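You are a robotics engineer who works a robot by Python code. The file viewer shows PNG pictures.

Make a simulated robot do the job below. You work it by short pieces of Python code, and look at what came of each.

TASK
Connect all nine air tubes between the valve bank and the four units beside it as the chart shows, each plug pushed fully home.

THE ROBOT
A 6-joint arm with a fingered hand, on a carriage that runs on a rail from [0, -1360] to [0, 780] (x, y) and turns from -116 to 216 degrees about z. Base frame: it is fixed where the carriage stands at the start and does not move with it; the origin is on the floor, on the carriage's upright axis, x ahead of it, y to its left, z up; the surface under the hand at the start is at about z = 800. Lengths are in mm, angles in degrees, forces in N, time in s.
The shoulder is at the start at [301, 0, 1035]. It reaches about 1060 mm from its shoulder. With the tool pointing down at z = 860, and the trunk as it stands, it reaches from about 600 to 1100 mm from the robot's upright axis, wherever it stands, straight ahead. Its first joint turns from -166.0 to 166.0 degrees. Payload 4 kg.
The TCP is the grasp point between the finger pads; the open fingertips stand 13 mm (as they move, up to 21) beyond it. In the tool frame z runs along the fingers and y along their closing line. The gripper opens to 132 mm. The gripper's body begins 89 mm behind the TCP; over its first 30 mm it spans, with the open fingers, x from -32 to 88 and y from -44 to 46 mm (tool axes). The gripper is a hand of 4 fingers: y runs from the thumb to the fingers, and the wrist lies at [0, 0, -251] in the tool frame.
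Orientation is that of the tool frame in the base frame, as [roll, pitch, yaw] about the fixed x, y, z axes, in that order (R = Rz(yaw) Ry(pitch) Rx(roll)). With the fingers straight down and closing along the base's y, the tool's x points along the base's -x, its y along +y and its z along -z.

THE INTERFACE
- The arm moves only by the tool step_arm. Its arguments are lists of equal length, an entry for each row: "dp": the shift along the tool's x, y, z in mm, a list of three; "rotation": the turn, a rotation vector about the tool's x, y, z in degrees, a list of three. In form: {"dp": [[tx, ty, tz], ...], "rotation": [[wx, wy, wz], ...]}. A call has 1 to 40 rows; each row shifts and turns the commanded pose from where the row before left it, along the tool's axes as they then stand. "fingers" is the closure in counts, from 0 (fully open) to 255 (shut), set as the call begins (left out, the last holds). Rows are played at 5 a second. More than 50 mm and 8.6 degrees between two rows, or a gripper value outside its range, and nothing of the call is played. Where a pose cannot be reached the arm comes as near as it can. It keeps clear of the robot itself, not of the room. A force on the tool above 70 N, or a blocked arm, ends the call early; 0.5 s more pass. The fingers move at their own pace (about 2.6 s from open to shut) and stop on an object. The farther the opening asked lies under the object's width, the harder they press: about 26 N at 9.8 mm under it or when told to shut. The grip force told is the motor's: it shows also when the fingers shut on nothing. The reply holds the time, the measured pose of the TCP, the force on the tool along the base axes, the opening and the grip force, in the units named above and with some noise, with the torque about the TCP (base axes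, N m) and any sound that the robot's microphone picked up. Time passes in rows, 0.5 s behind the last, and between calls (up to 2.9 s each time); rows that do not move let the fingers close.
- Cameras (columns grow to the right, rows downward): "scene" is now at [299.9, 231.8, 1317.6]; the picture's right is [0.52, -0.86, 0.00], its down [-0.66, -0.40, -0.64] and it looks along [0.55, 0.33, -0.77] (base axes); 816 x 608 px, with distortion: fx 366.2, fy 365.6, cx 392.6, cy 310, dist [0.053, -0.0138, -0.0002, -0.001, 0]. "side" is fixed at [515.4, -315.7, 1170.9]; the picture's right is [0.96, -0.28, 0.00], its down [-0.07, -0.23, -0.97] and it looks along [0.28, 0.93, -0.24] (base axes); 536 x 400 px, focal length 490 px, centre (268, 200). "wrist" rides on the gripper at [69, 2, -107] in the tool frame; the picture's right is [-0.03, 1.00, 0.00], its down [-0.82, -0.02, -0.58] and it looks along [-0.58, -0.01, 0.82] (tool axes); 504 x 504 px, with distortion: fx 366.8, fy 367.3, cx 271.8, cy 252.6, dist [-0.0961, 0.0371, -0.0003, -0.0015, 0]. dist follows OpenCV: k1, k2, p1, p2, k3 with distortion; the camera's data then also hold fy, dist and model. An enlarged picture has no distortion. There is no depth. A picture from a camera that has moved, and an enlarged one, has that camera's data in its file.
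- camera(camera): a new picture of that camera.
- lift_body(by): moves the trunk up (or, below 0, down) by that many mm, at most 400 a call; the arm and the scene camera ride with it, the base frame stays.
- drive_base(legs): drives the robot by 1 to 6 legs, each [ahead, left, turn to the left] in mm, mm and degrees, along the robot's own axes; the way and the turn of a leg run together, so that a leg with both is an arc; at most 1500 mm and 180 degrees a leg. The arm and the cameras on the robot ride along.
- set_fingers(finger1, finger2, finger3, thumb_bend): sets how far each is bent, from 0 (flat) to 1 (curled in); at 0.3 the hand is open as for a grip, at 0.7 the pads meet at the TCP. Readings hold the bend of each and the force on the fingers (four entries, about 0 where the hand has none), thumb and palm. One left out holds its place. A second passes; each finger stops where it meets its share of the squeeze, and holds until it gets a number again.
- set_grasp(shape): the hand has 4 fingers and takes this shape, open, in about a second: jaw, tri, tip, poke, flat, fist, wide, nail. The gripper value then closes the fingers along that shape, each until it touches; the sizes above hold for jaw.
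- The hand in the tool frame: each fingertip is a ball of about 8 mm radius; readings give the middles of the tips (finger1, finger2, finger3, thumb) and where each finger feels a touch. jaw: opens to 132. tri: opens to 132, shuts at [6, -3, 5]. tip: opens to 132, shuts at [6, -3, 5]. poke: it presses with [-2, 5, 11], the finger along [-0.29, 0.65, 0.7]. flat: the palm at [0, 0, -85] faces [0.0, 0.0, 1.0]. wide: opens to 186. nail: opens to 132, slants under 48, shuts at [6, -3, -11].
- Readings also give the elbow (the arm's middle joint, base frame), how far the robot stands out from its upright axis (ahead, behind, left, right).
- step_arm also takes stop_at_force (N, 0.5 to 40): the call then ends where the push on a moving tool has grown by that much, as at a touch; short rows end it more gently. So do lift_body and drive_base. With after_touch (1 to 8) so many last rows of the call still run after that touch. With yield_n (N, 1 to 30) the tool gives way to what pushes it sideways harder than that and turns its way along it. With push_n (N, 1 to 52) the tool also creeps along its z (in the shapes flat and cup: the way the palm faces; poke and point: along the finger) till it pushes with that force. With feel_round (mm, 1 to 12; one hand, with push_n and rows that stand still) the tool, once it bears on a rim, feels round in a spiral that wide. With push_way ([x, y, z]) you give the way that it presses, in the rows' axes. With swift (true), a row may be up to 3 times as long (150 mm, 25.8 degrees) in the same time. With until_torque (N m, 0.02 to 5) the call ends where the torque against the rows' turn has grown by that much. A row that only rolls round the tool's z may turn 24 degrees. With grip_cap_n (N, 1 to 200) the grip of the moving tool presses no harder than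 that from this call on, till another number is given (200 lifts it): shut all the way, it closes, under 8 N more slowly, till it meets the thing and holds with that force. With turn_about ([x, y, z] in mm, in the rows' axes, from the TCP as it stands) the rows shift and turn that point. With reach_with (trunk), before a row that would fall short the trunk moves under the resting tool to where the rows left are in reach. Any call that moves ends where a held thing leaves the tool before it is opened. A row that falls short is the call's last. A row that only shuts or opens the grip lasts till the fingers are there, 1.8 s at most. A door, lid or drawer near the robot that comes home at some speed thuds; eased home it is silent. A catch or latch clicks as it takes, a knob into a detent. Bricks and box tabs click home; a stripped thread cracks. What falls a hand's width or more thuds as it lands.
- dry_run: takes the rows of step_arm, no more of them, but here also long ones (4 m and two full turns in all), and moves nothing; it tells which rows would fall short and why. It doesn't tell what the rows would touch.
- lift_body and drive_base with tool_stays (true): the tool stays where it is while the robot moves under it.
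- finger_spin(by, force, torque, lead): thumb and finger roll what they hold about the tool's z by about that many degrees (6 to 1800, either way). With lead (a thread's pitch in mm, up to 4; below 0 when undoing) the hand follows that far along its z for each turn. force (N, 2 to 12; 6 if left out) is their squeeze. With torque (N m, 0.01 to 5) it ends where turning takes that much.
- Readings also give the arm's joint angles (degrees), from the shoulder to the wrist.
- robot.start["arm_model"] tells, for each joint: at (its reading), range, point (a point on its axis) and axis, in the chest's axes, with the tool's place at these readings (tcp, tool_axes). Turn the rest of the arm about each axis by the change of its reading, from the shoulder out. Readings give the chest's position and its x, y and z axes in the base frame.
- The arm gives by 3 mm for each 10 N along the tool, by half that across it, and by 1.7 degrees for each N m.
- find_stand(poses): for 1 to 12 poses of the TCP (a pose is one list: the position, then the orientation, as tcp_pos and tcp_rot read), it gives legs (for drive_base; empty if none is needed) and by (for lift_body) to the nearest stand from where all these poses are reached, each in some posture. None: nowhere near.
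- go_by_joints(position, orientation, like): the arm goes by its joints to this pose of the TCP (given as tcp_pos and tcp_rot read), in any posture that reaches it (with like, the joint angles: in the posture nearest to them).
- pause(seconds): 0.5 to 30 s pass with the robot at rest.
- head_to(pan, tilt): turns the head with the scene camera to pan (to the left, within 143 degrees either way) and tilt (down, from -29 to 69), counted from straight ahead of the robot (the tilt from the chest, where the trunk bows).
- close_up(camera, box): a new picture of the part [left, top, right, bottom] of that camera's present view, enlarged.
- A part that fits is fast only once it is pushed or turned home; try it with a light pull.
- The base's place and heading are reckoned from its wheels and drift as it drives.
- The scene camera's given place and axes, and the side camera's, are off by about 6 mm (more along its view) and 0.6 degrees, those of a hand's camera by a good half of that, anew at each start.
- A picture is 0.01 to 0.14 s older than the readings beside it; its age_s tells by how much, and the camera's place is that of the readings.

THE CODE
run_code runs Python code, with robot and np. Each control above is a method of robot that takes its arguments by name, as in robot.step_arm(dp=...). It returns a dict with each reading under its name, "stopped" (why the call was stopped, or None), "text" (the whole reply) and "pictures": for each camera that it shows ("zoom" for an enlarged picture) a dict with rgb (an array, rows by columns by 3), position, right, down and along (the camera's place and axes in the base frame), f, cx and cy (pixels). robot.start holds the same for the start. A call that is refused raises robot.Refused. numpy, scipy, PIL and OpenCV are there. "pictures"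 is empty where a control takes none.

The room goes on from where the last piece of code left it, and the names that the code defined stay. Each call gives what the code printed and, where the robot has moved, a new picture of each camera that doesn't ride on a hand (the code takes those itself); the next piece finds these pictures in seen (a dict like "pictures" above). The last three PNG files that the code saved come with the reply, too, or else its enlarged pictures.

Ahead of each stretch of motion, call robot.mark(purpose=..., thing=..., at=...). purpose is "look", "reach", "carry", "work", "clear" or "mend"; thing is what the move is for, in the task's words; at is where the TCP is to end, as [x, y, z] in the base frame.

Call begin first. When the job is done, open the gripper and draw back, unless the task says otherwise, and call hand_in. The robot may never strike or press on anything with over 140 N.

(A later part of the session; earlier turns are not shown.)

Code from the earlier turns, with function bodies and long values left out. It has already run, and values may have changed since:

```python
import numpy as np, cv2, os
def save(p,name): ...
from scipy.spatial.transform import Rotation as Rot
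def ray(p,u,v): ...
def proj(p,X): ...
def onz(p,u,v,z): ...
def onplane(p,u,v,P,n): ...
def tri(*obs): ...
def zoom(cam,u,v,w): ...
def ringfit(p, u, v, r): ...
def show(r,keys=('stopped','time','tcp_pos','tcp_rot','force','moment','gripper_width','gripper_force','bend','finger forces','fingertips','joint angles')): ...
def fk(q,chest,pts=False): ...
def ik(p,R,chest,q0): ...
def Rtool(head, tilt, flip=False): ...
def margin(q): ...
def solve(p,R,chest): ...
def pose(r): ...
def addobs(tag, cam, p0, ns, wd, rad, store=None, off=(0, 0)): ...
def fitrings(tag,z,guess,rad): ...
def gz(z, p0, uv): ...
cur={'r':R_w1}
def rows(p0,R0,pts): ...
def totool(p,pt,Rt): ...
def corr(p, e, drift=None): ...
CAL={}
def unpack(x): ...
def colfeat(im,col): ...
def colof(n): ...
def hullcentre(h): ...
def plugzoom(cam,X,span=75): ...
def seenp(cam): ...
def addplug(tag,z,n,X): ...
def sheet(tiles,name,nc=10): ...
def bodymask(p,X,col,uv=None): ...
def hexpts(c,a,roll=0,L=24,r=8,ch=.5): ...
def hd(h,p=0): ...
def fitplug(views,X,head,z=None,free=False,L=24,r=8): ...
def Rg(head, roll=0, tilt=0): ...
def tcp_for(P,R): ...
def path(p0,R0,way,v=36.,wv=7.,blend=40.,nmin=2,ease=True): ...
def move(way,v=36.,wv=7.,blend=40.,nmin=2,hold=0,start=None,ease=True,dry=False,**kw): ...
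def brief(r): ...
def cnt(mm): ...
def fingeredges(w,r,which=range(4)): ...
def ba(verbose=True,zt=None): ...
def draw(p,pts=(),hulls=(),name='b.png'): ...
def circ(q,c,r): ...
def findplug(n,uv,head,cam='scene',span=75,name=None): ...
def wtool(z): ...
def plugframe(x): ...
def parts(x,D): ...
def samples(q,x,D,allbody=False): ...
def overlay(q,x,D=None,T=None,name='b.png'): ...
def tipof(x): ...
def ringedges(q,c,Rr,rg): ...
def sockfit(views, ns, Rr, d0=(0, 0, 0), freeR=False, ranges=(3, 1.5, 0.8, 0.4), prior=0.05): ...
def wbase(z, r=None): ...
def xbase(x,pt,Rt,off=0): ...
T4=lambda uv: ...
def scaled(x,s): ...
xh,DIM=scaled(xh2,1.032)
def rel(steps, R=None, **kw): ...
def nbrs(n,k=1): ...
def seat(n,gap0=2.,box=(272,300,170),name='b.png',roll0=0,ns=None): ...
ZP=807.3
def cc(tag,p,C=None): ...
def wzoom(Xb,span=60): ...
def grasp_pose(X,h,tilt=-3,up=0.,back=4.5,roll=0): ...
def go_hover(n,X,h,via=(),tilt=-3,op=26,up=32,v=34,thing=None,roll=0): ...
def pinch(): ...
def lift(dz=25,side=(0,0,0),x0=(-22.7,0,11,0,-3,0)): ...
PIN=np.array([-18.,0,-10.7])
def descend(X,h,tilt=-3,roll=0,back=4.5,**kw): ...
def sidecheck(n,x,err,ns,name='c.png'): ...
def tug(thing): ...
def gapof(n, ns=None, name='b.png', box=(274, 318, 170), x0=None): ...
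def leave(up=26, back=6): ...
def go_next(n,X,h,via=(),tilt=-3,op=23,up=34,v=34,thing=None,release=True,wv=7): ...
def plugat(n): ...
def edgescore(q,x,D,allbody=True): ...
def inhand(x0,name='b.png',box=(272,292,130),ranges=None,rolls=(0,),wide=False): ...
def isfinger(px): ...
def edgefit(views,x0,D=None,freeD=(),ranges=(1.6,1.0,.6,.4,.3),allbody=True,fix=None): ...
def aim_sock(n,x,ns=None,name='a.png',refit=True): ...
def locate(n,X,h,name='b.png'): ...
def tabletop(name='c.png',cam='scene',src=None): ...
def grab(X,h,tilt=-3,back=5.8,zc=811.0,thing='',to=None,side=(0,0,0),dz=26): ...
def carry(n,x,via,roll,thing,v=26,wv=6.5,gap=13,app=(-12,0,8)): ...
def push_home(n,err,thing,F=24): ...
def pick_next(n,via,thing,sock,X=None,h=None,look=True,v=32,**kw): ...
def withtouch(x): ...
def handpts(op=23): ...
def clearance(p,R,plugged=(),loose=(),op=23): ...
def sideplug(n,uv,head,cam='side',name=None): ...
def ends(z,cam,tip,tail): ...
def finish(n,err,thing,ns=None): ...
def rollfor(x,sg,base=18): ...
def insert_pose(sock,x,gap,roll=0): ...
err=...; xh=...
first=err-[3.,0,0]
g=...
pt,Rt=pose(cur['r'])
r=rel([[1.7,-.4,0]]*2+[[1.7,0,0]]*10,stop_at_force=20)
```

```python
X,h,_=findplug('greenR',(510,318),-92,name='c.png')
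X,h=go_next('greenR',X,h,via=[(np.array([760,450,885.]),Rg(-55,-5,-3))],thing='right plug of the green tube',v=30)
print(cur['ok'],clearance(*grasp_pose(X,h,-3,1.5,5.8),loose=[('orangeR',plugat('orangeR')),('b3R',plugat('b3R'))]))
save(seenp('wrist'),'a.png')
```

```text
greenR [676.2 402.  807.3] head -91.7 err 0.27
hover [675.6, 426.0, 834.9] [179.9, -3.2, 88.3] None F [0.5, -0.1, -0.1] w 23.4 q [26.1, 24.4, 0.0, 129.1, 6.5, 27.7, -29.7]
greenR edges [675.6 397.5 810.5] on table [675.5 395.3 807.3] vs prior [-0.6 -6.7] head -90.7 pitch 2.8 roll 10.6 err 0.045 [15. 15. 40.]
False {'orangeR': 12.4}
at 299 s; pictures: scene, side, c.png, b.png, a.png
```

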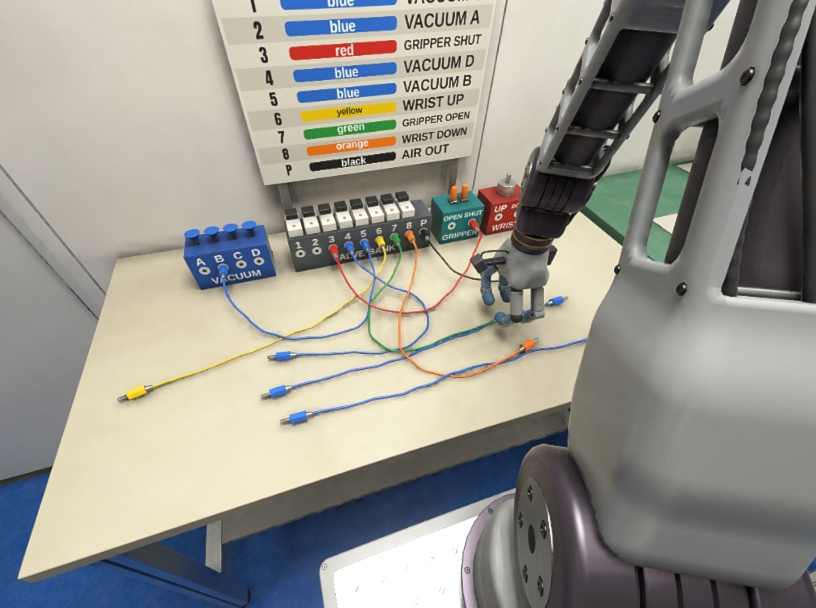

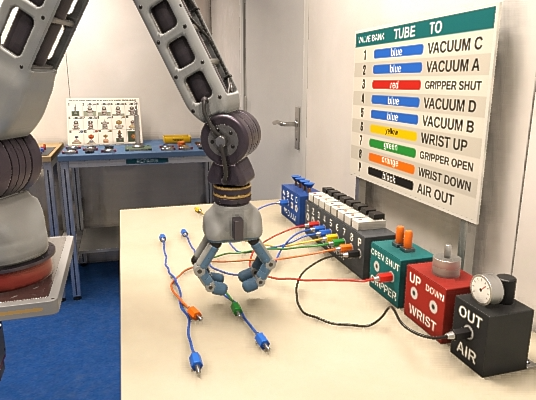

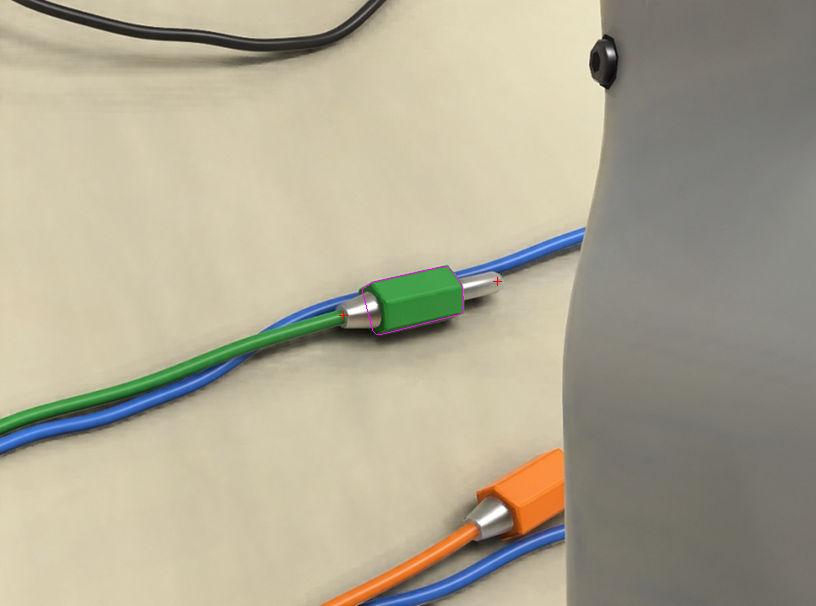

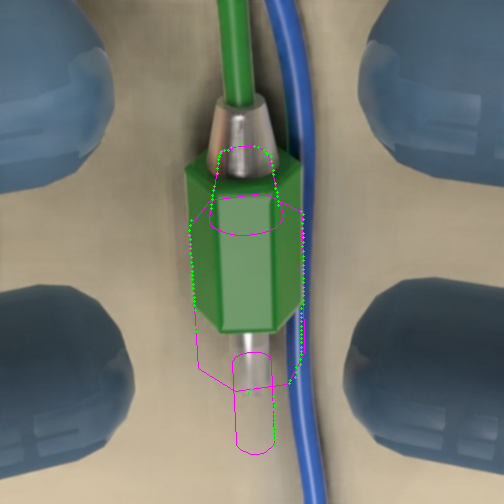

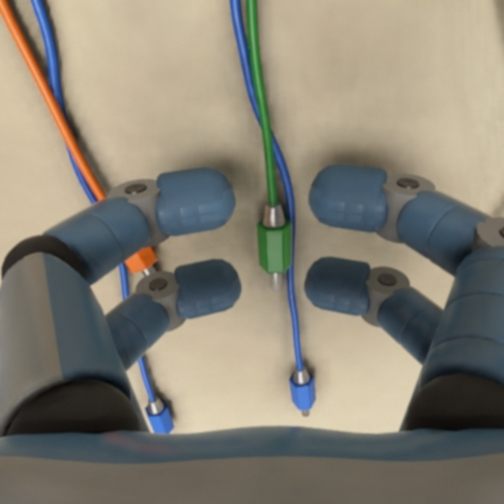

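```python
def locate(n,X,h,name='b.png'):
    pt,Rt=pose(cur['r']); z=wzoom(X,70); qb=wbase(z); q=wtool(z); s=np.cross([0,0,1.],hd(h)); out=[]
    def run(starts):
        for X1,hh in starts:
            c=Rt.T@(X1-pt); a=Rt.T@hd(hh)
            try: y,D,e2,T=edgefit([q],np.r_[c,-np.degrees(np.arcsin(a[1])),np.degrees(np.arcsin(a[2])),0],ranges=(1.6,1.,.6,.4,.3),fix=np.array([.02,.02,.1,.01,.05,.02]))
            except Exception: continue
            sc=edgescore(q,y,D); out.append((-(1.5*sc[0]+sc[1]+.6*sc[2])+2*e2,y,D,e2,T,sc))
    run([(X,h)])
    if not out or out[0][5][0]<.9:
        if colof(n)!='black':
            hl=bodymask(qb,X,colof(n))
            if hl is not None:
                x,e=fitplug([(qb,hl)],X,h,z=X[2],L=23.2,r=7.85)
                if np.linalg.norm(x[:2]-X[:2])<10: run([(np.r_[x[:2],X[2]],x[2]),(np.r_[x[:2],X[2]],h)])
        if not out or min(out,key=lambda o:o[0])[5][0]<.8: run([(X+s*a+hd(h)*b,h) for a in(-2.5,0,2.5) for b in(-2.5,0,2.5)])
    _,y,D,e2,T,sc=min(out,key=lambda o:o[0]); overlay(q,y,D,T[0],name); c,a,s,u=plugframe(y); C=Rt@c+pt; A=Rt@a
    o=qb['position']; Cp=o+(C-o)*(ZP-o[2])/(C[2]-o[2]); hh=np.degrees(np.arctan2(A[1],A[0]))
    print(n,'edges',C,'on table',Cp,'vs prior',(Cp-X)[:2],'head',round(hh,1),'pitch',round(np.degrees(np.arcsin(A[2])),1),'roll',round(y[5],1),'err',round(e2,3),np.round(sc,2)*100)
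    cur['ok']=sc[0]>.6 and np.linalg.norm((Cp-X)[:2])<8 and abs(C[2]-ZP)<4
    return (C+Cp)/2,hh
def hold_and_lift(thing,to,back=5.8,side=(0,0,0),dz=26):
    r=pinch()
    if min(r['finger forces'][1:3])<2.5: return None
    robot.mark(purpose='carry',thing=thing,at=list(map(float,to))); cur['thing']=thing
    r=rel([np.array([0,0,f*dz])+np.array(side)*g for f,g in ((.16,0),(.28,.1),(.32,.4),(.24,.5))])
    print('lift: ff',r['finger forces'][:4],'touch',r.get('touch'),r['stopped'],'w',r['gripper_width'])
    if min(r['finger forces'][1:3])<4: return None
    t=r['touch']; rolled=(t[1][2]+t[2][2])/2<-9.5
    return withtouch(inhand((-18-back,(t[1][1]+t[2][1])/2*.7,-7,0,-2,0),rolls=(-22,22) if rolled else (0,)))
def grab_high(X,h,thing,to,side=(0,0,0),tilt=-3,up=4.2):
    p0,R0=pose(cur['r']); p,R=grasp_pose(X,h,tilt,4,back=5.8)
    pts=path(p0,R0,[(np.r_[p[:2],p0[2]*.5+p[2]*.5],R),(p,R)],v=5,blend=4,ease=False)+[(p-[0,0,1.8*k],R) for k in range(1,7)]
    dp,ro=rows(p0,R0,pts); r=robot.step_arm(dp=dp+[(R.T@[0,0,up]).tolist()],rotation=ro+[[0,0,0]],stop_at_force=2.5,after_touch=1); cur['r']=r
    pt,Rt=pose(r); zc=(Rt@PIN+pt)[2]; print('down: pinch z',round(zc,1),r['force'],r['stopped'])
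    if not 809.5<zc<814.5: return None
    return hold_and_lift(thing,to,side=side)
X,h=locate('greenR',np.array([675.5,402,ZP]),-91,name='c.png')
if cur['ok']:
    xh=grab_high(X,h,'right plug of the green tube to GRIPPER OPEN',[870,415,842],side=(3,3,0)); save(seenp('wrist'),'a.png')
```

```text
greenR edges [675.6 405.1 808.1] on table [675.6 404.6 807.3] vs prior [0.1 2.6] head -91.3 pitch -2.6 roll -0.6 err 0.039 [70. 37. 44.]
down: pinch z 811.0 [-0.4, -0.6, 0.4] None
shut: [677.6, 427.8, 802.8] F [-0.1, 0.4, 2.3] ff [0.0, 7.7, 7.4, 0.0] g 10.0 tips [[-18.2, 11.9, -11.2], [-18.6, -12.3, -9.8]] touch [None, [-18.7, 4.9, -6.2], [-16.5, -6.9, -6.3], None]
lift: ff [0.0, 15.7, 15.6, 0.0] touch [None, [-18.2, 5.4, -5.5], [-16.9, -8.3, -5.9], None] None w 0.0
in hand [-24.3  -0.8  -4.7  -0.8  -1.9   0.7] tip [-51.6  -0.4  -5.6] err 0.051 edges [85. 63. 36.]
at 306 s; pictures: scene, side, c.png, b.png, a.png
```

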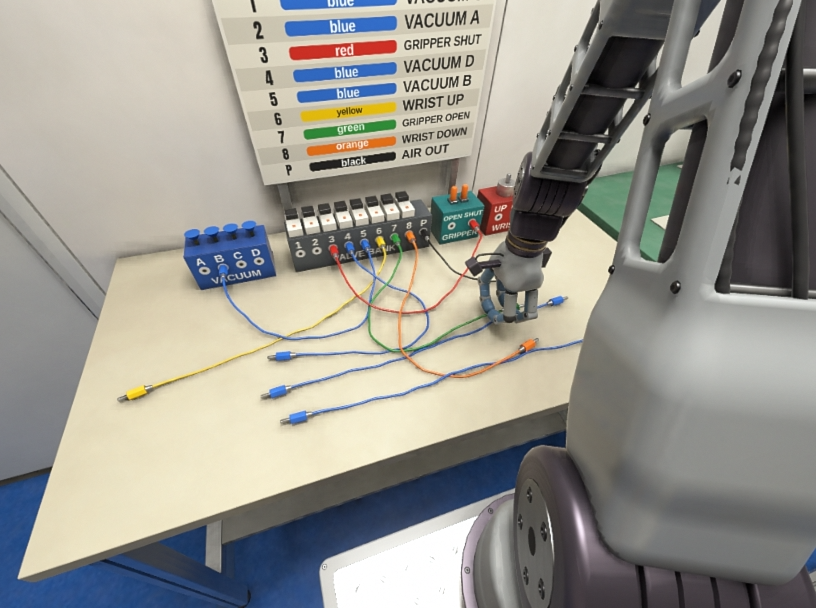

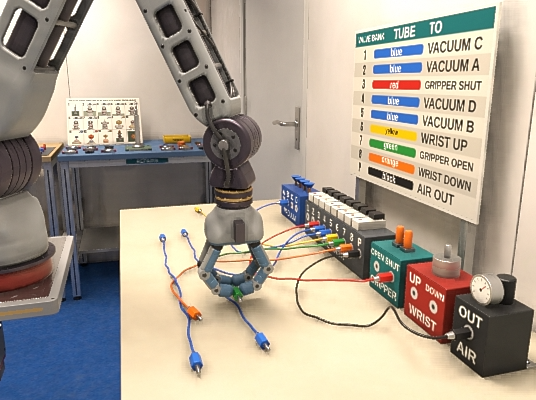

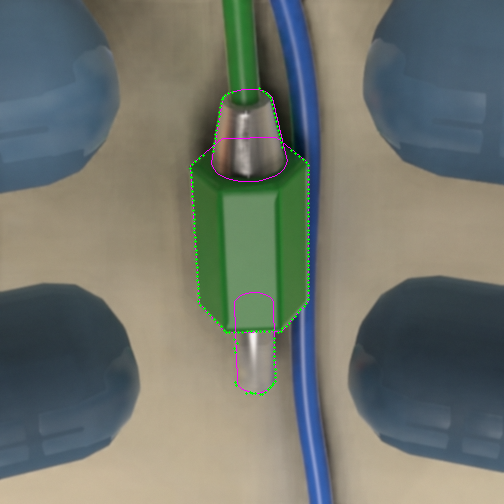

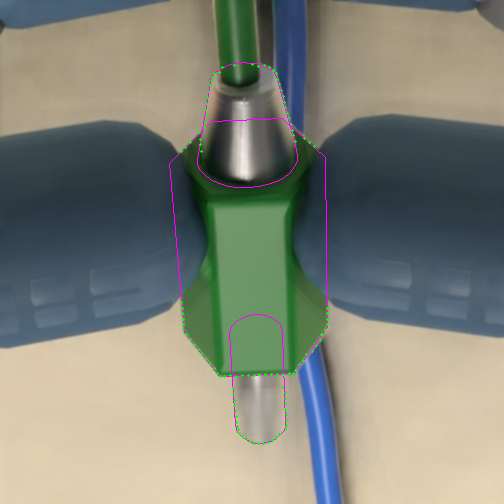

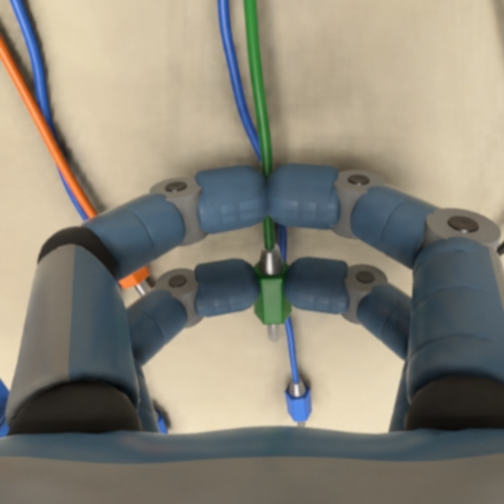

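```python
def bestroll(n,x,plugged,cands):
    out=[]
    for ro in cands:
        p,R=insert_pose(CAL['sock'][n],x,-DIM['lp'],ro); c=[clearance(p,R,plugged=plugged,op=op) for op in(9,23)]
        m=min([25]+[v for d in c for k,v in d.items() if k!='face']); out.append((ro,m))
    print(out); return out
bestroll('OPEN',xh,['P','SHUT','8'],(0,4,8,12,16)); bestroll('7',xh,['6','5'],(-18,))
r=carry('OPEN',xh,[(np.array([715,420,885.]),Rg(-68,2,-2)),(np.array([800,412,895.]),Rg(-25,6,-2)),(np.array([848,414,872.]),Rg(-3,8,-2))],8,'right plug of the green tube to GRIPPER OPEN',v=26)
if not r['stopped']: xh,err=aim_sock('OPEN',xh,ns=['OPEN'])
tabletop()
```

```text
[(0, 0.5), (4, 3.2), (8, 6.0), (12, 5.5), (16, 2.2)]
[(-18, 2.1)]
carried [870.7, 420.2, 840.6] [-172.0, -1.5, 179.0] None F [-0.6, -0.8, -0.6] ff [0.0, 25.0, 25.0, 0.0] q [13.8, 40.1, 0.0, 96.0, -11.7, 44.4, -94.1] None
refit [-23.8  -0.7  -5.2  -0.6  -1.3   1.4] tip moved [-0.   0.   0.3] 0.037 [71. 77. 79.]
OPEN d [-0.9  0.2 -0.7] err 0.002 [('OPEN', 70)] socket-tip [11.7 -4.5  1.5] axis [57.3 -0.3 -0.3]
at 311 s; pictures: scene, side, b.png, a.png, c.png
```

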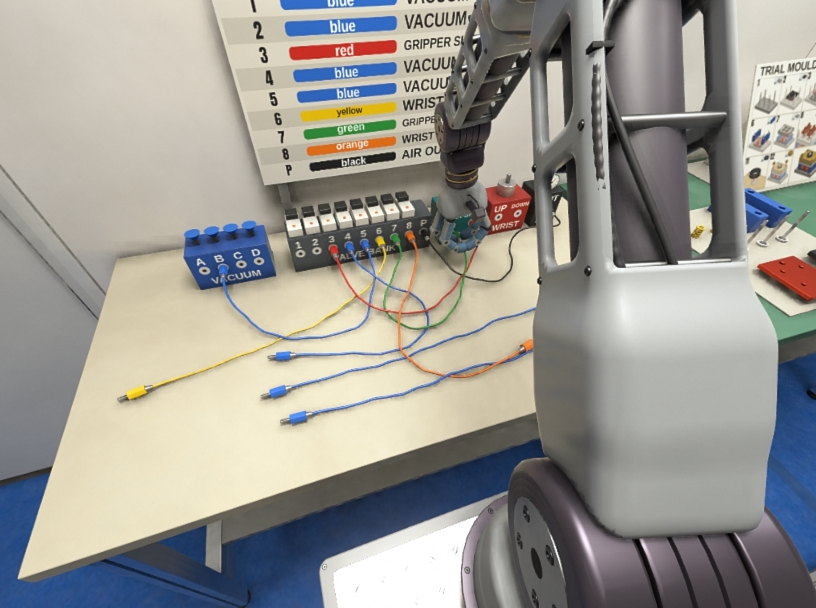

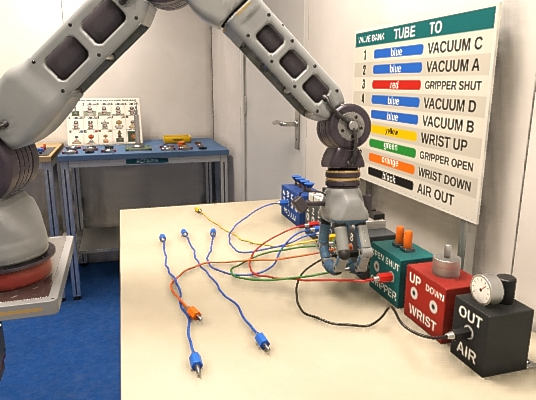

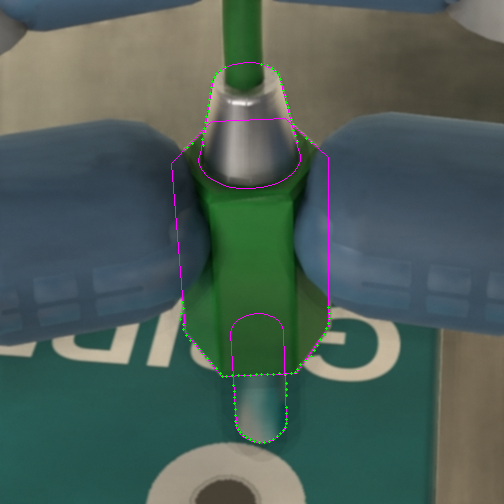

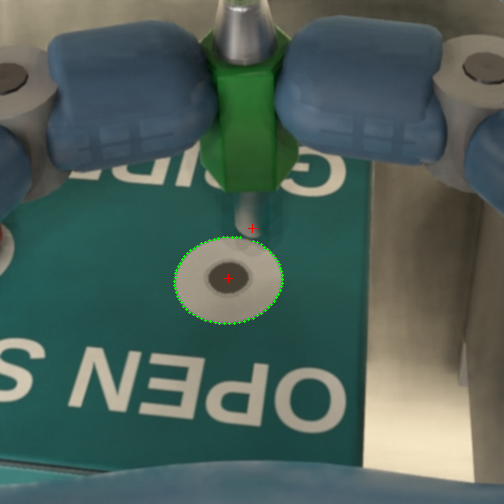

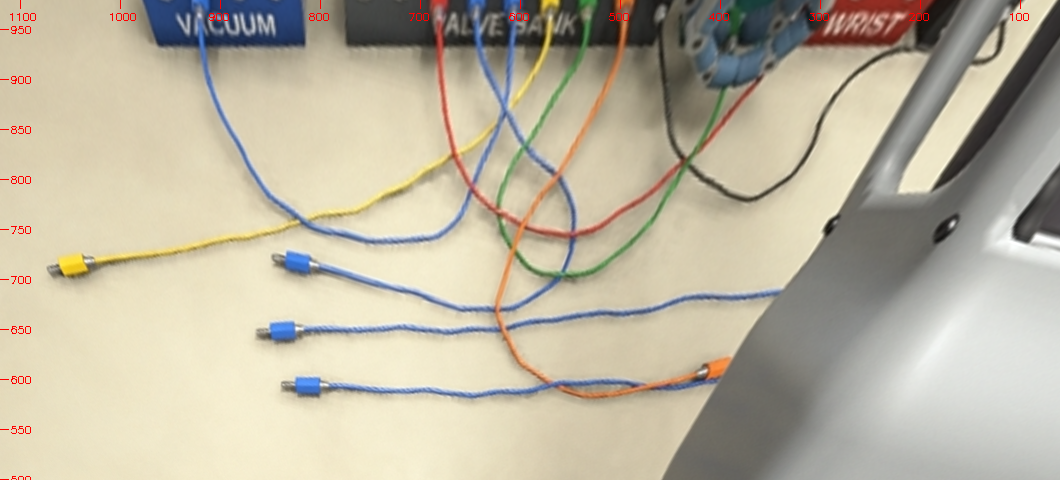

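```python
finish('OPEN',err,'green plug in GRIPPER OPEN',['OPEN'])
def grab(X,h,tilt=-3,back=5.8,zc=810.9,thing='',to=None,side=(0,0,0),dz=26):
    p0,R0=pose(cur['r']); p,R=grasp_pose(X,h,tilt,zc-810.3,back=back)
    p[2]+=np.clip((p0[2]-cur['aim'][0][2])/2,-1,1)
    r=move([(np.r_[p[:2],p0[2]*.45+p[2]*.55],R),(p,R)],v=9,blend=6)
    pt,Rt=pose(r); print('down: pinch z',round((Rt@PIN+pt)[2],1),'F',r['force'],'touch',r.get('touch'))
    if np.linalg.norm(r['force'])>8: return None
    return hold_and_lift(thing,to,back,side,dz)
if cur['good']:
    X,h,_=findplug('yellowL',(134,393),104)
    xh=pick_next('yellowL',[(np.array([800,650,910.]),Rg(35,3,-3)),(np.array([725,975,885.]),Rg(95,0,-3))],'left plug of the yellow tube',('UP','WRIST UP'),X=X,h=h,look=False,side=(0,-3,0),v=40)
```

```text
push: adv [28.3 -5.4  1.6] want 27.1 F [-3.3, 1.1, 0.4] heard snap stop stopped in row 17: ff [0.0, 27.2, 27.4, 0.0, 0.0, 0.0]
tug: moved [-0.1 -0.2  0.3] F [5.74, 1.32, -0.84] heard None
OPEN gap -0.2 d [ 1.1  0.1 -1.6] 0.004
yellowL [ 710.6 1043.9  807.3] head 101.2 err 0.33
hover [718.4, 1020.3, 834.6] [179.9, -3.0, -78.9] None F [-0.2, 0.5, 0.2] w 23.5 q [-46.3, 41.9, 0.0, 93.1, -3.3, 46.8, -141.8]
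yellowL edges [ 712.4 1042.7  808.9] on table [ 712.2 1043.7  807.3] vs prior [ 1.5 -0.2] head 101.6 pitch -3.2 roll 0.2 err 0.036 [74. 67. 88.]
down: pinch z 811.3 F [0.3, 0.6, -0.5] touch None
shut: [716.5, 1021.6, 801.9] F [-0.6, -0.3, 1.3] ff [0.0, 6.1, 6.4, 0.0] g 9.9 tips [[-17.7, 12.2, -10.9], [-18.2, -13.1, -10.6]] touch [None, [-16.9, 5.7, -6.1], [-16.7, -7.9, -5.9], None]
lift: ff [0.1, 15.2, 15.2, 0.1] touch [None, [-18.0, 6.1, -5.9], [-16.9, -7.6, -6.2], None] None w 0.0
in hand [-23.3  -0.9  -5.9  -0.5  -1.6   0.2] tip [-50.5  -0.7  -6.7] err 0.055 edges [100.  30.  74.]
at 328 s; pictures: scene, side, c.png, b.png
```

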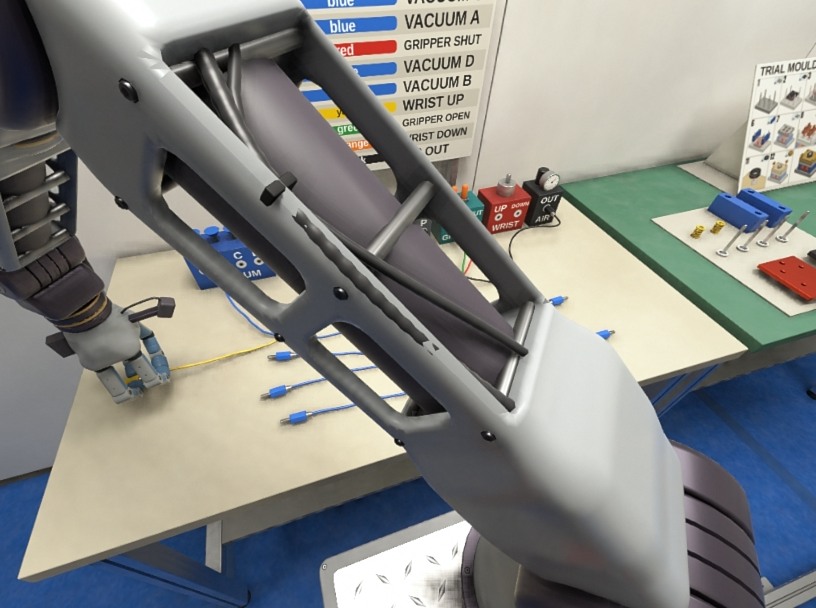

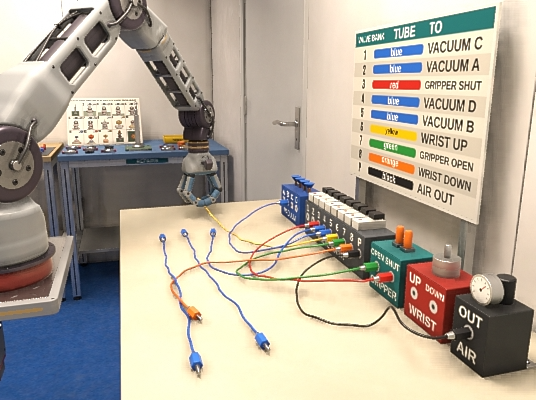

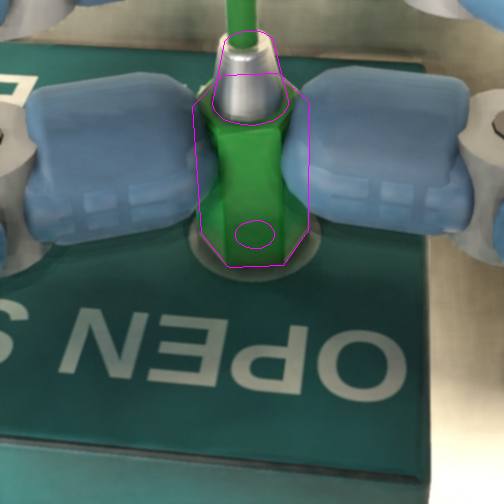

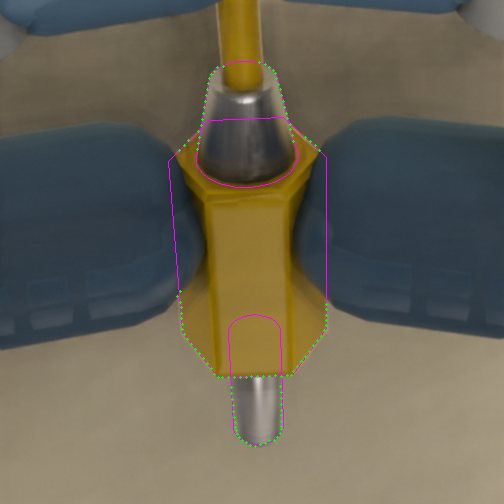

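```python
print(xh)
brief(cur['r'])
p=robot.camera(camera='scene')['pictures']['scene']
save(p,'scene.png')
```

```text
[-23.1  -0.9  -6.   -0.5  -1.6   0.2]
t 328.2 stop None tcp [716.0, 1017.1, 828.7] [179.9, -2.9, -78.5] F [-0.3, 0.2, -0.3] M [0.02, 0.0, -0.02] w 0.0 20.6
  ff [0.1, 15.2, 15.2, 0.1, 0.0, 0.1] tips [[18.1, 3.3, -10.4], [-18.0, 11.1, -10.8], [-18.2, -13.1, -10.6], [17.2, -5.0, -11.1]] q [-46.3, 42.1, 0.0, 94.0, -3.4, 45.6, -142.2]
   touch : [None, [-18.0, 6.1, -5.9], [-16.9, -7.6, -6.2], None]
at 328 s; pictures: scene.png
```

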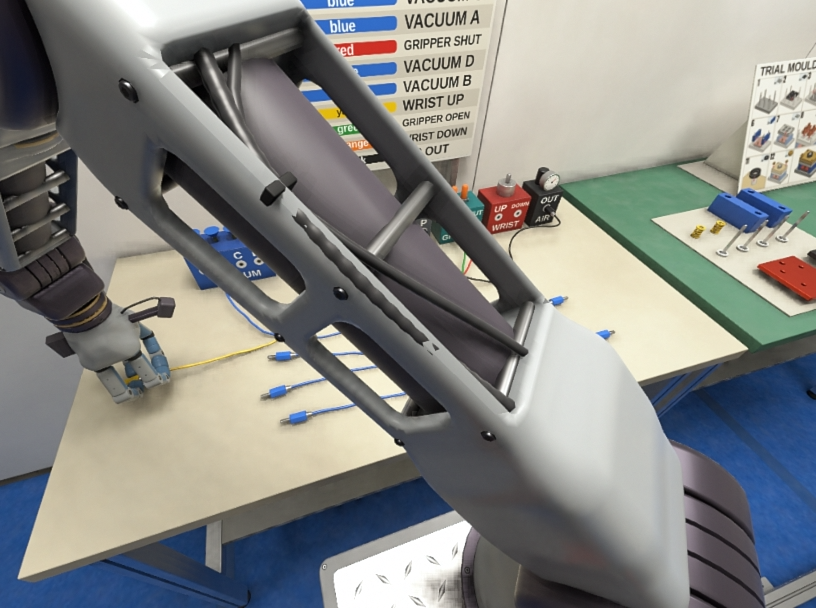

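```python
p=robot.camera(camera='side')['pictures']['side']
save(p,'side.png')
p=robot.camera(camera='wrist')['pictures']['wrist']
save(p,'wrist.png')
```

```text
at 328 s; pictures: side.png, wrist.png
```

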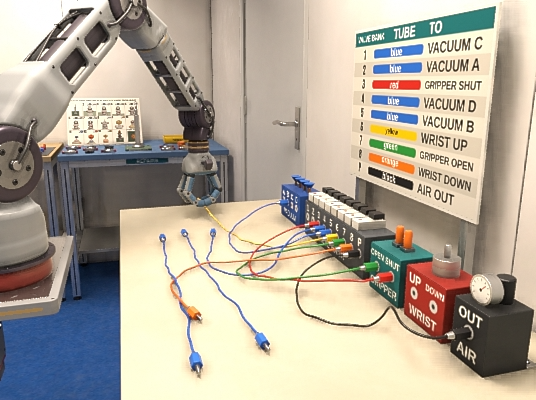

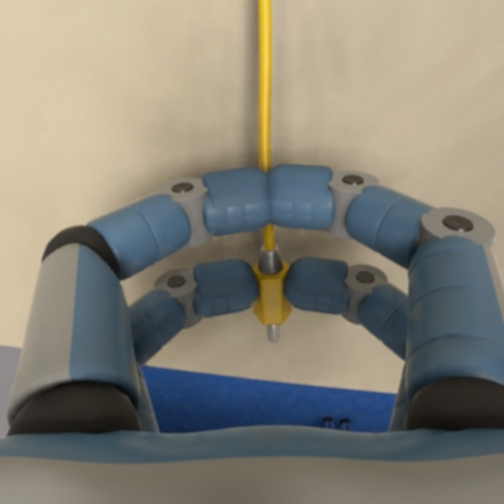

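```python
z=robot.close_up(camera='side',box=[150,180,400,380])['pictures']['zoom']
save(z,'a.png')
z=robot.close_up(camera='side',box=[195,195,345,305])['pictures']['zoom']
save(z,'b.png')
bestroll('UP',xh,['SHUT','OPEN','OUT'],[0,-4,-8,4])
```

```text
[(0, 12.9), (-4, 15.1), (-8, 17.5), (4, 10.3)]
at 328 s; pictures: a.png, b.png
```

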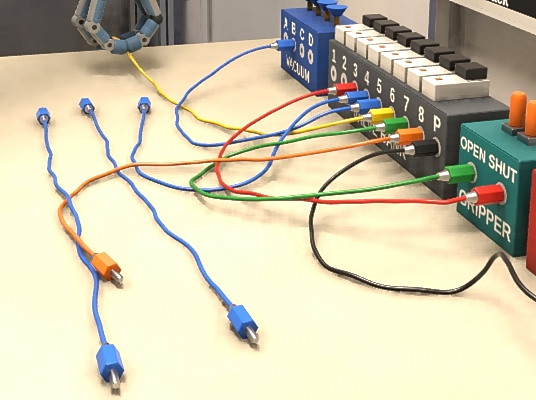

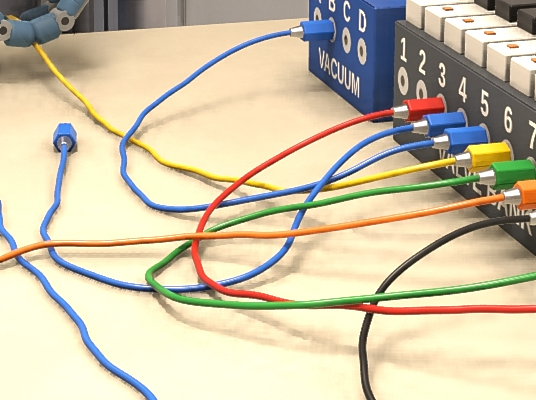

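```python
via=[((688,850,915),Rg(82,0,-3)),((685,630,940),Rg(50,0,-3)),((750,390,925),Rg(16,0,-2)),((842,302,882),Rg(0,-2,-2))]
r=carry('UP',xh,via,-2,'yellow plug to WRIST UP',v=34)
xh,err=aim_sock('UP',xh,ns=['UP','DOWN'])
```

```text
carried [872.7, 299.7, 841.3] [177.9, -1.3, 179.5] None F [0.7, -0.7, -0.5] ff [0.1, 23.8, 24.2, 0.1] q [27.9, 46.3, 0.0, 82.8, 1.5, 53.0, -117.9] None
refit [-23.6  -1.1  -6.1  -0.1  -2.1   0.3] tip moved [-0.5 -0.4 -0.3] 0.082 [82. 37. 21.]
UP d [-0.7 -0.2  0.5] err 0.002 [('UP', 68), ('DOWN', 15)] socket-tip [10.2 -1.1  0.7] axis [57.3 -0.5  0.8]
at 334 s; pictures: scene, side, b.png, a.png
```

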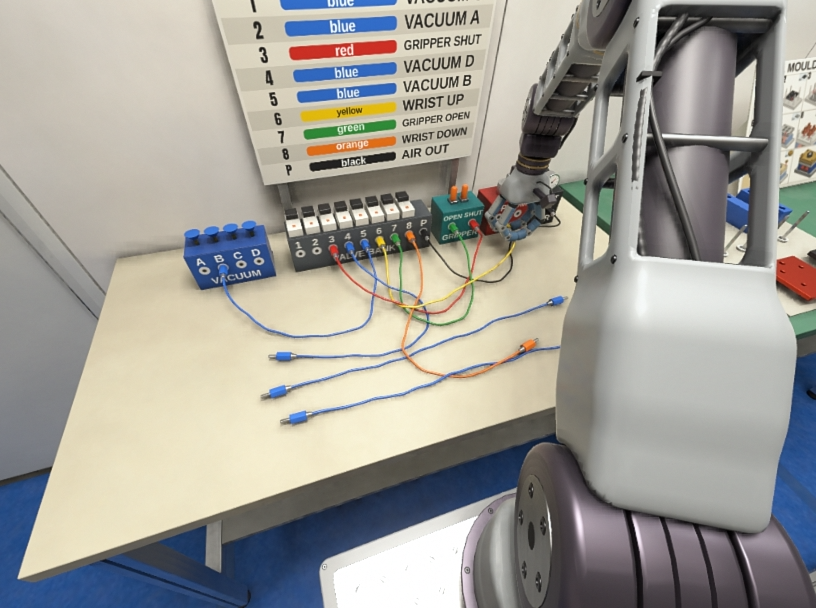

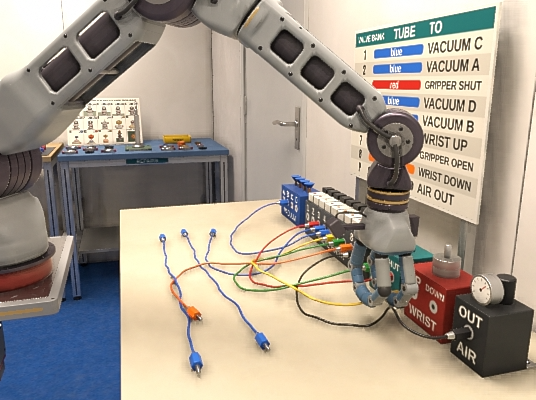

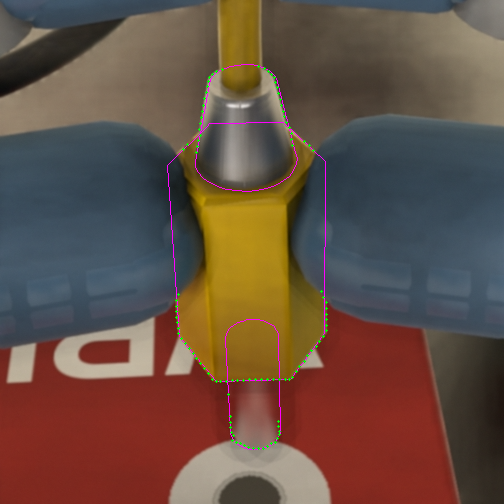

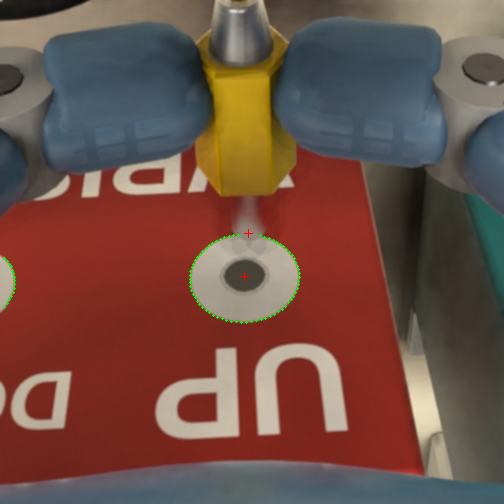

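```python
g=finish('UP',err,'yellow plug in WRIST UP',ns=['UP','DOWN']); print(cur['good'])
tabletop('a.png')
z=robot.close_up(camera='scene',box=[380,290,580,440])['pictures']['zoom']; save(z,'b.png')
```

```text
push: adv [26.5 -1.7 -0.7] want 25.5 F [-2.0, 0.3, 0.6] heard snap stop stopped in row 18: ff [0.1, 26.2, 26.3, 0.0, 0.0, 0.0]
tug: moved [-0.2  0.3  0.4] F [4.77, -1.42, 0.0] heard None
UP gap 0.3 d [ 1.2 -0.6 -2.3] 0.004
True
at 339 s; pictures: scene, side, c.png, a.png, b.png
```

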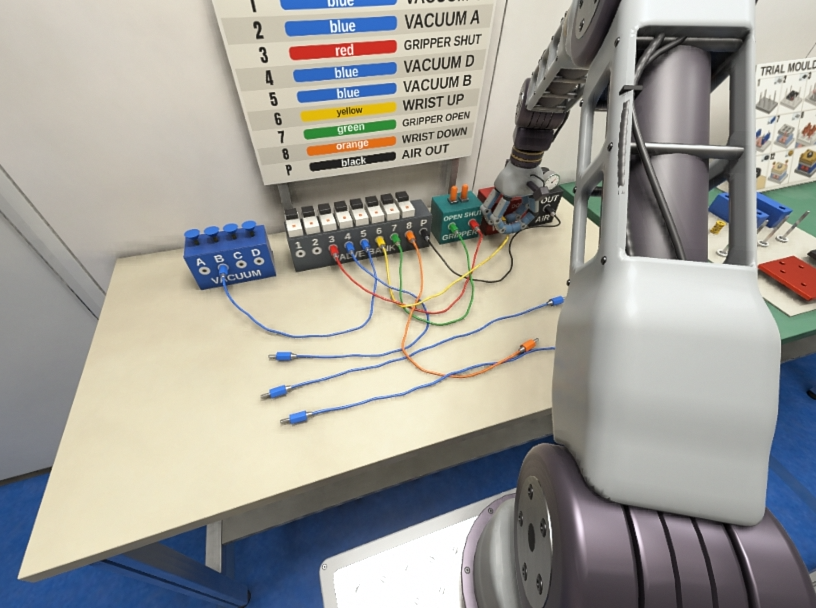

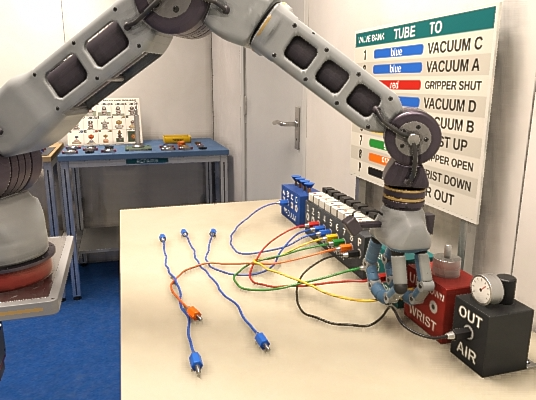

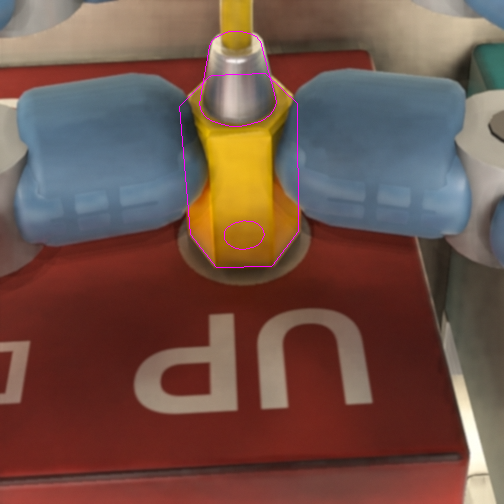

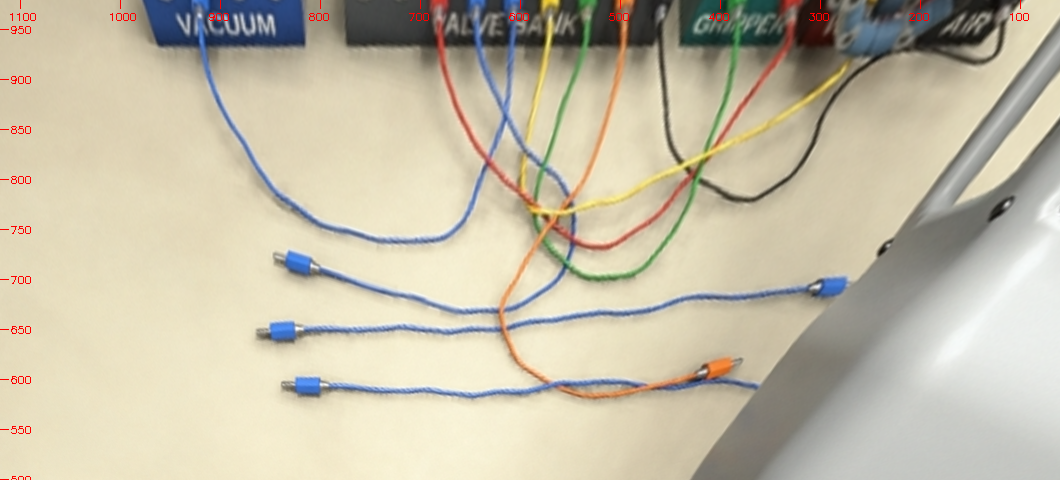

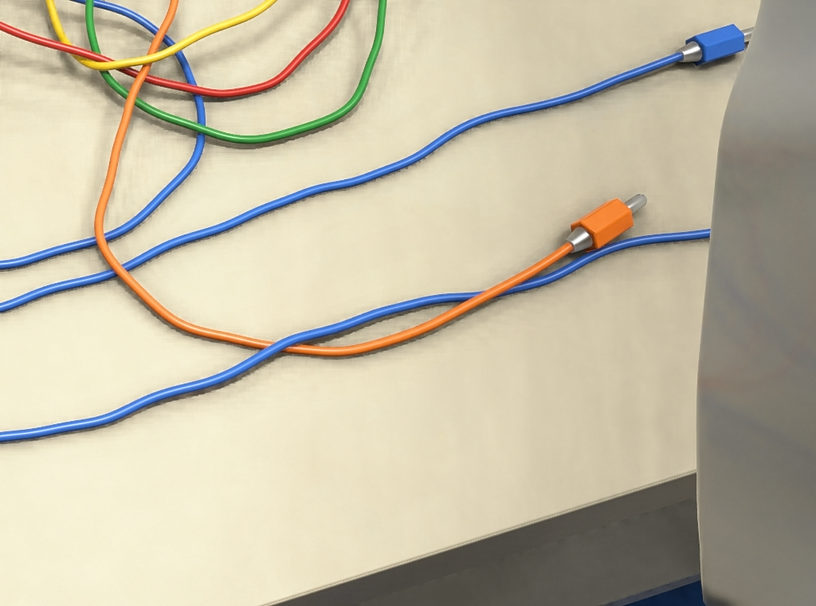

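```python
L={}
for n,uv,h in [('b4L',(296,417),88),('b3L',(276,393),92),('b2L',(282,356),76),('orangeR',(528,346),-75)]:
    X,hh,_=findplug(n,uv,h); L[n]=(X,hh)
X,h=L['b4L']
print(clearance(*grasp_pose(X,h,-3,.5,5.8),plugged=[],loose=[('b3L',L['b3L'])]))
via=[((790,400,925),Rg(15,0,-3)),((640,720,905),Rg(72,0,-3))]
xh=pick_next('b4L',via,'blue plug',('A','VACUUM A'),X=X,h=h,look=False,v=34,side=(0,8,0))
print(xh)
```

```text
b4L [591.6 811.7 807.3] head 87.7 err 0.25
b3L [645.7 836.6 807.3] head 93.8 err 0.31
b2L [713.  820.6 807.3] head 74.0 err 0.23
orangeR [608.2 405.8 807.3] head -71.7 err 0.65
{'b3L': 9.8}
hover [590.1, 789.4, 830.3] [-179.7, -3.5, -92.6] None F [0.0, 0.0, 0.1] w 23.4 q [-36.0, 20.5, 0.0, 138.3, -7.3, 23.3, -134.0]
b4L edges [592.2 811.7 806.3] on table [592.1 811.1 807.3] vs prior [ 0.5 -0.6] head 88.7 pitch -1.5 roll 1.7 err 0.033 [58. 37. 50.]
NOT OK
None
at 346 s; pictures: scene, side, b.png
```

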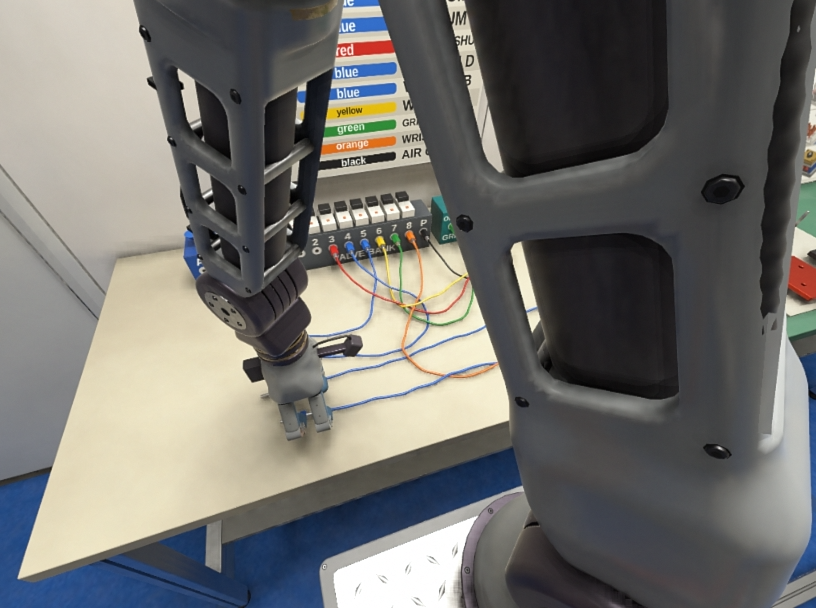

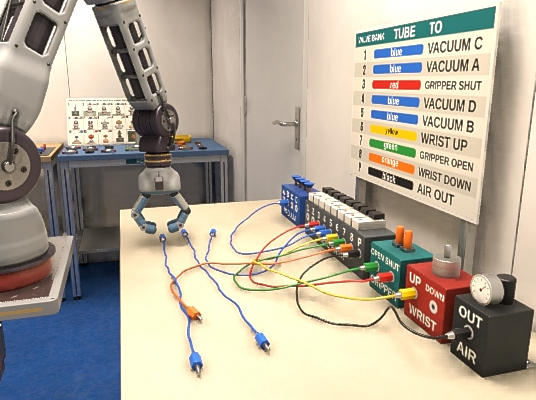

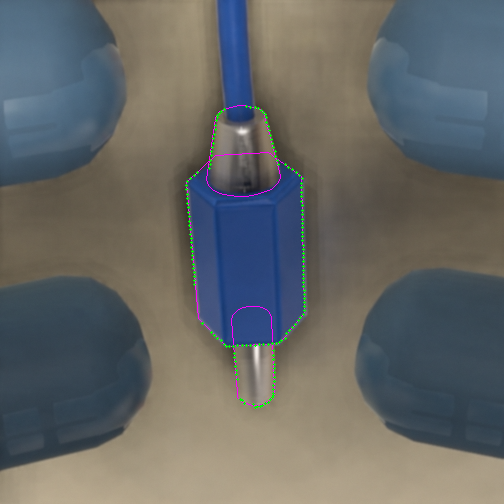

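```python
X,h=cur['X']
xh=grab(X,h,thing='blue plug to VACUUM A',to=CAL['sock']['A']-[64,0,5],side=(0,8,0))
print(xh)
if xh is not None:
    ro=rollfor(xh,1); print(ro); bestroll('A',xh,['B'],[12,15,18,21,ro])
```

```text
down: pinch z 811.9 F [-0.8, 0.0, 0.6] touch None
shut: [593.5, 787.1, 802.4] F [0.3, 0.1, -0.2] ff [0.0, 10.2, 10.0, 0.1] g 12.7 tips [[-17.6, 12.1, -11.0], [-18.2, -12.4, -11.8]] touch [None, [-16.1, 7.6, -5.3], [-16.4, -7.0, -3.8], None]
lift: ff [0.0, 19.5, 18.8, 0.0] touch [None, [-16.3, 7.6, -5.9], [-17.5, -6.7, -4.8], None] None w 0.5
in hand [-24.5   0.   -5.    0.3   0.3   1.1] tip [-51.8  -0.1  -4.9] err 0.042 edges [97. 39. 47.]
[-24.3   0.   -5.2   0.3   0.3   1.1]
18.0
[(12, -0.6), (15, 0.9), (18, 2.3), (21, 3.6), (18.0, 2.3)]
at 352 s; pictures: scene, side, b.png
```

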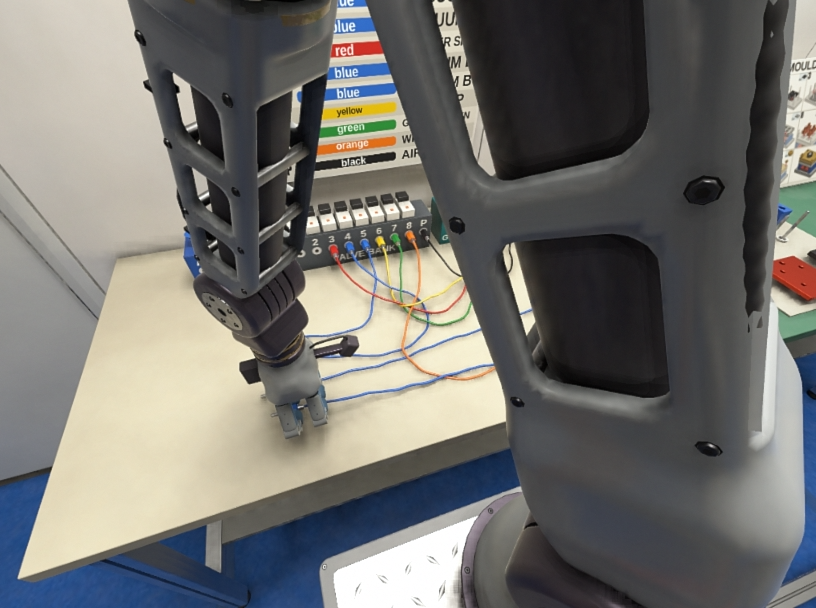

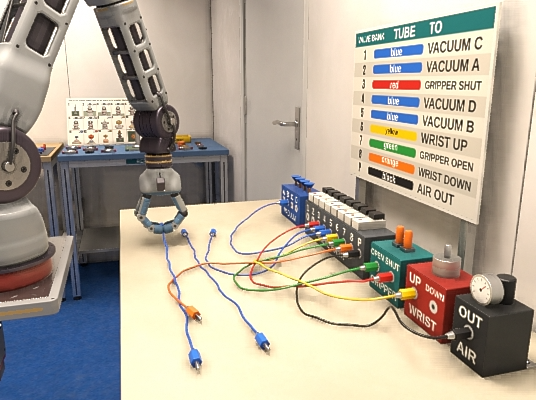

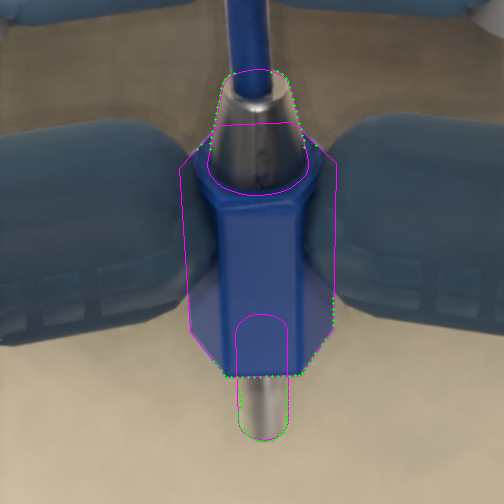

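```python
via=[((603,860,900),Rg(80,0,-3)),((675,985,972),Rg(48,5,-3)),((785,975,948),Rg(14,15,-2)),((844,945,884),Rg(0,19,-2))]
r=carry('A',xh,via,19,'blue plug to VACUUM A',v=28)
xh,err=aim_sock('A',xh,ns=['A'])
```

```text
carried [872.6, 934.4, 841.8] [-160.9, -0.1, 179.8] None F [-0.3, -0.1, 0.0] ff [0.1, 25.2, 24.8, 0.0] q [-36.1, 55.6, 0.0, 66.0, -15.8, 71.0, -46.4] None
refit [-24.7   0.1  -5.3   0.   -0.1  -0.1] tip moved [-0.4  0.2 -0.3] 0.077 [78. 68. 47.]
A d [-0.1  0.5  1.6] err 0.002 [('A', 72)] socket-tip [9.5 4.7 2.2] axis [57.3 -0.2  0. ]
at 357 s; pictures: scene, side, b.png, a.png
```

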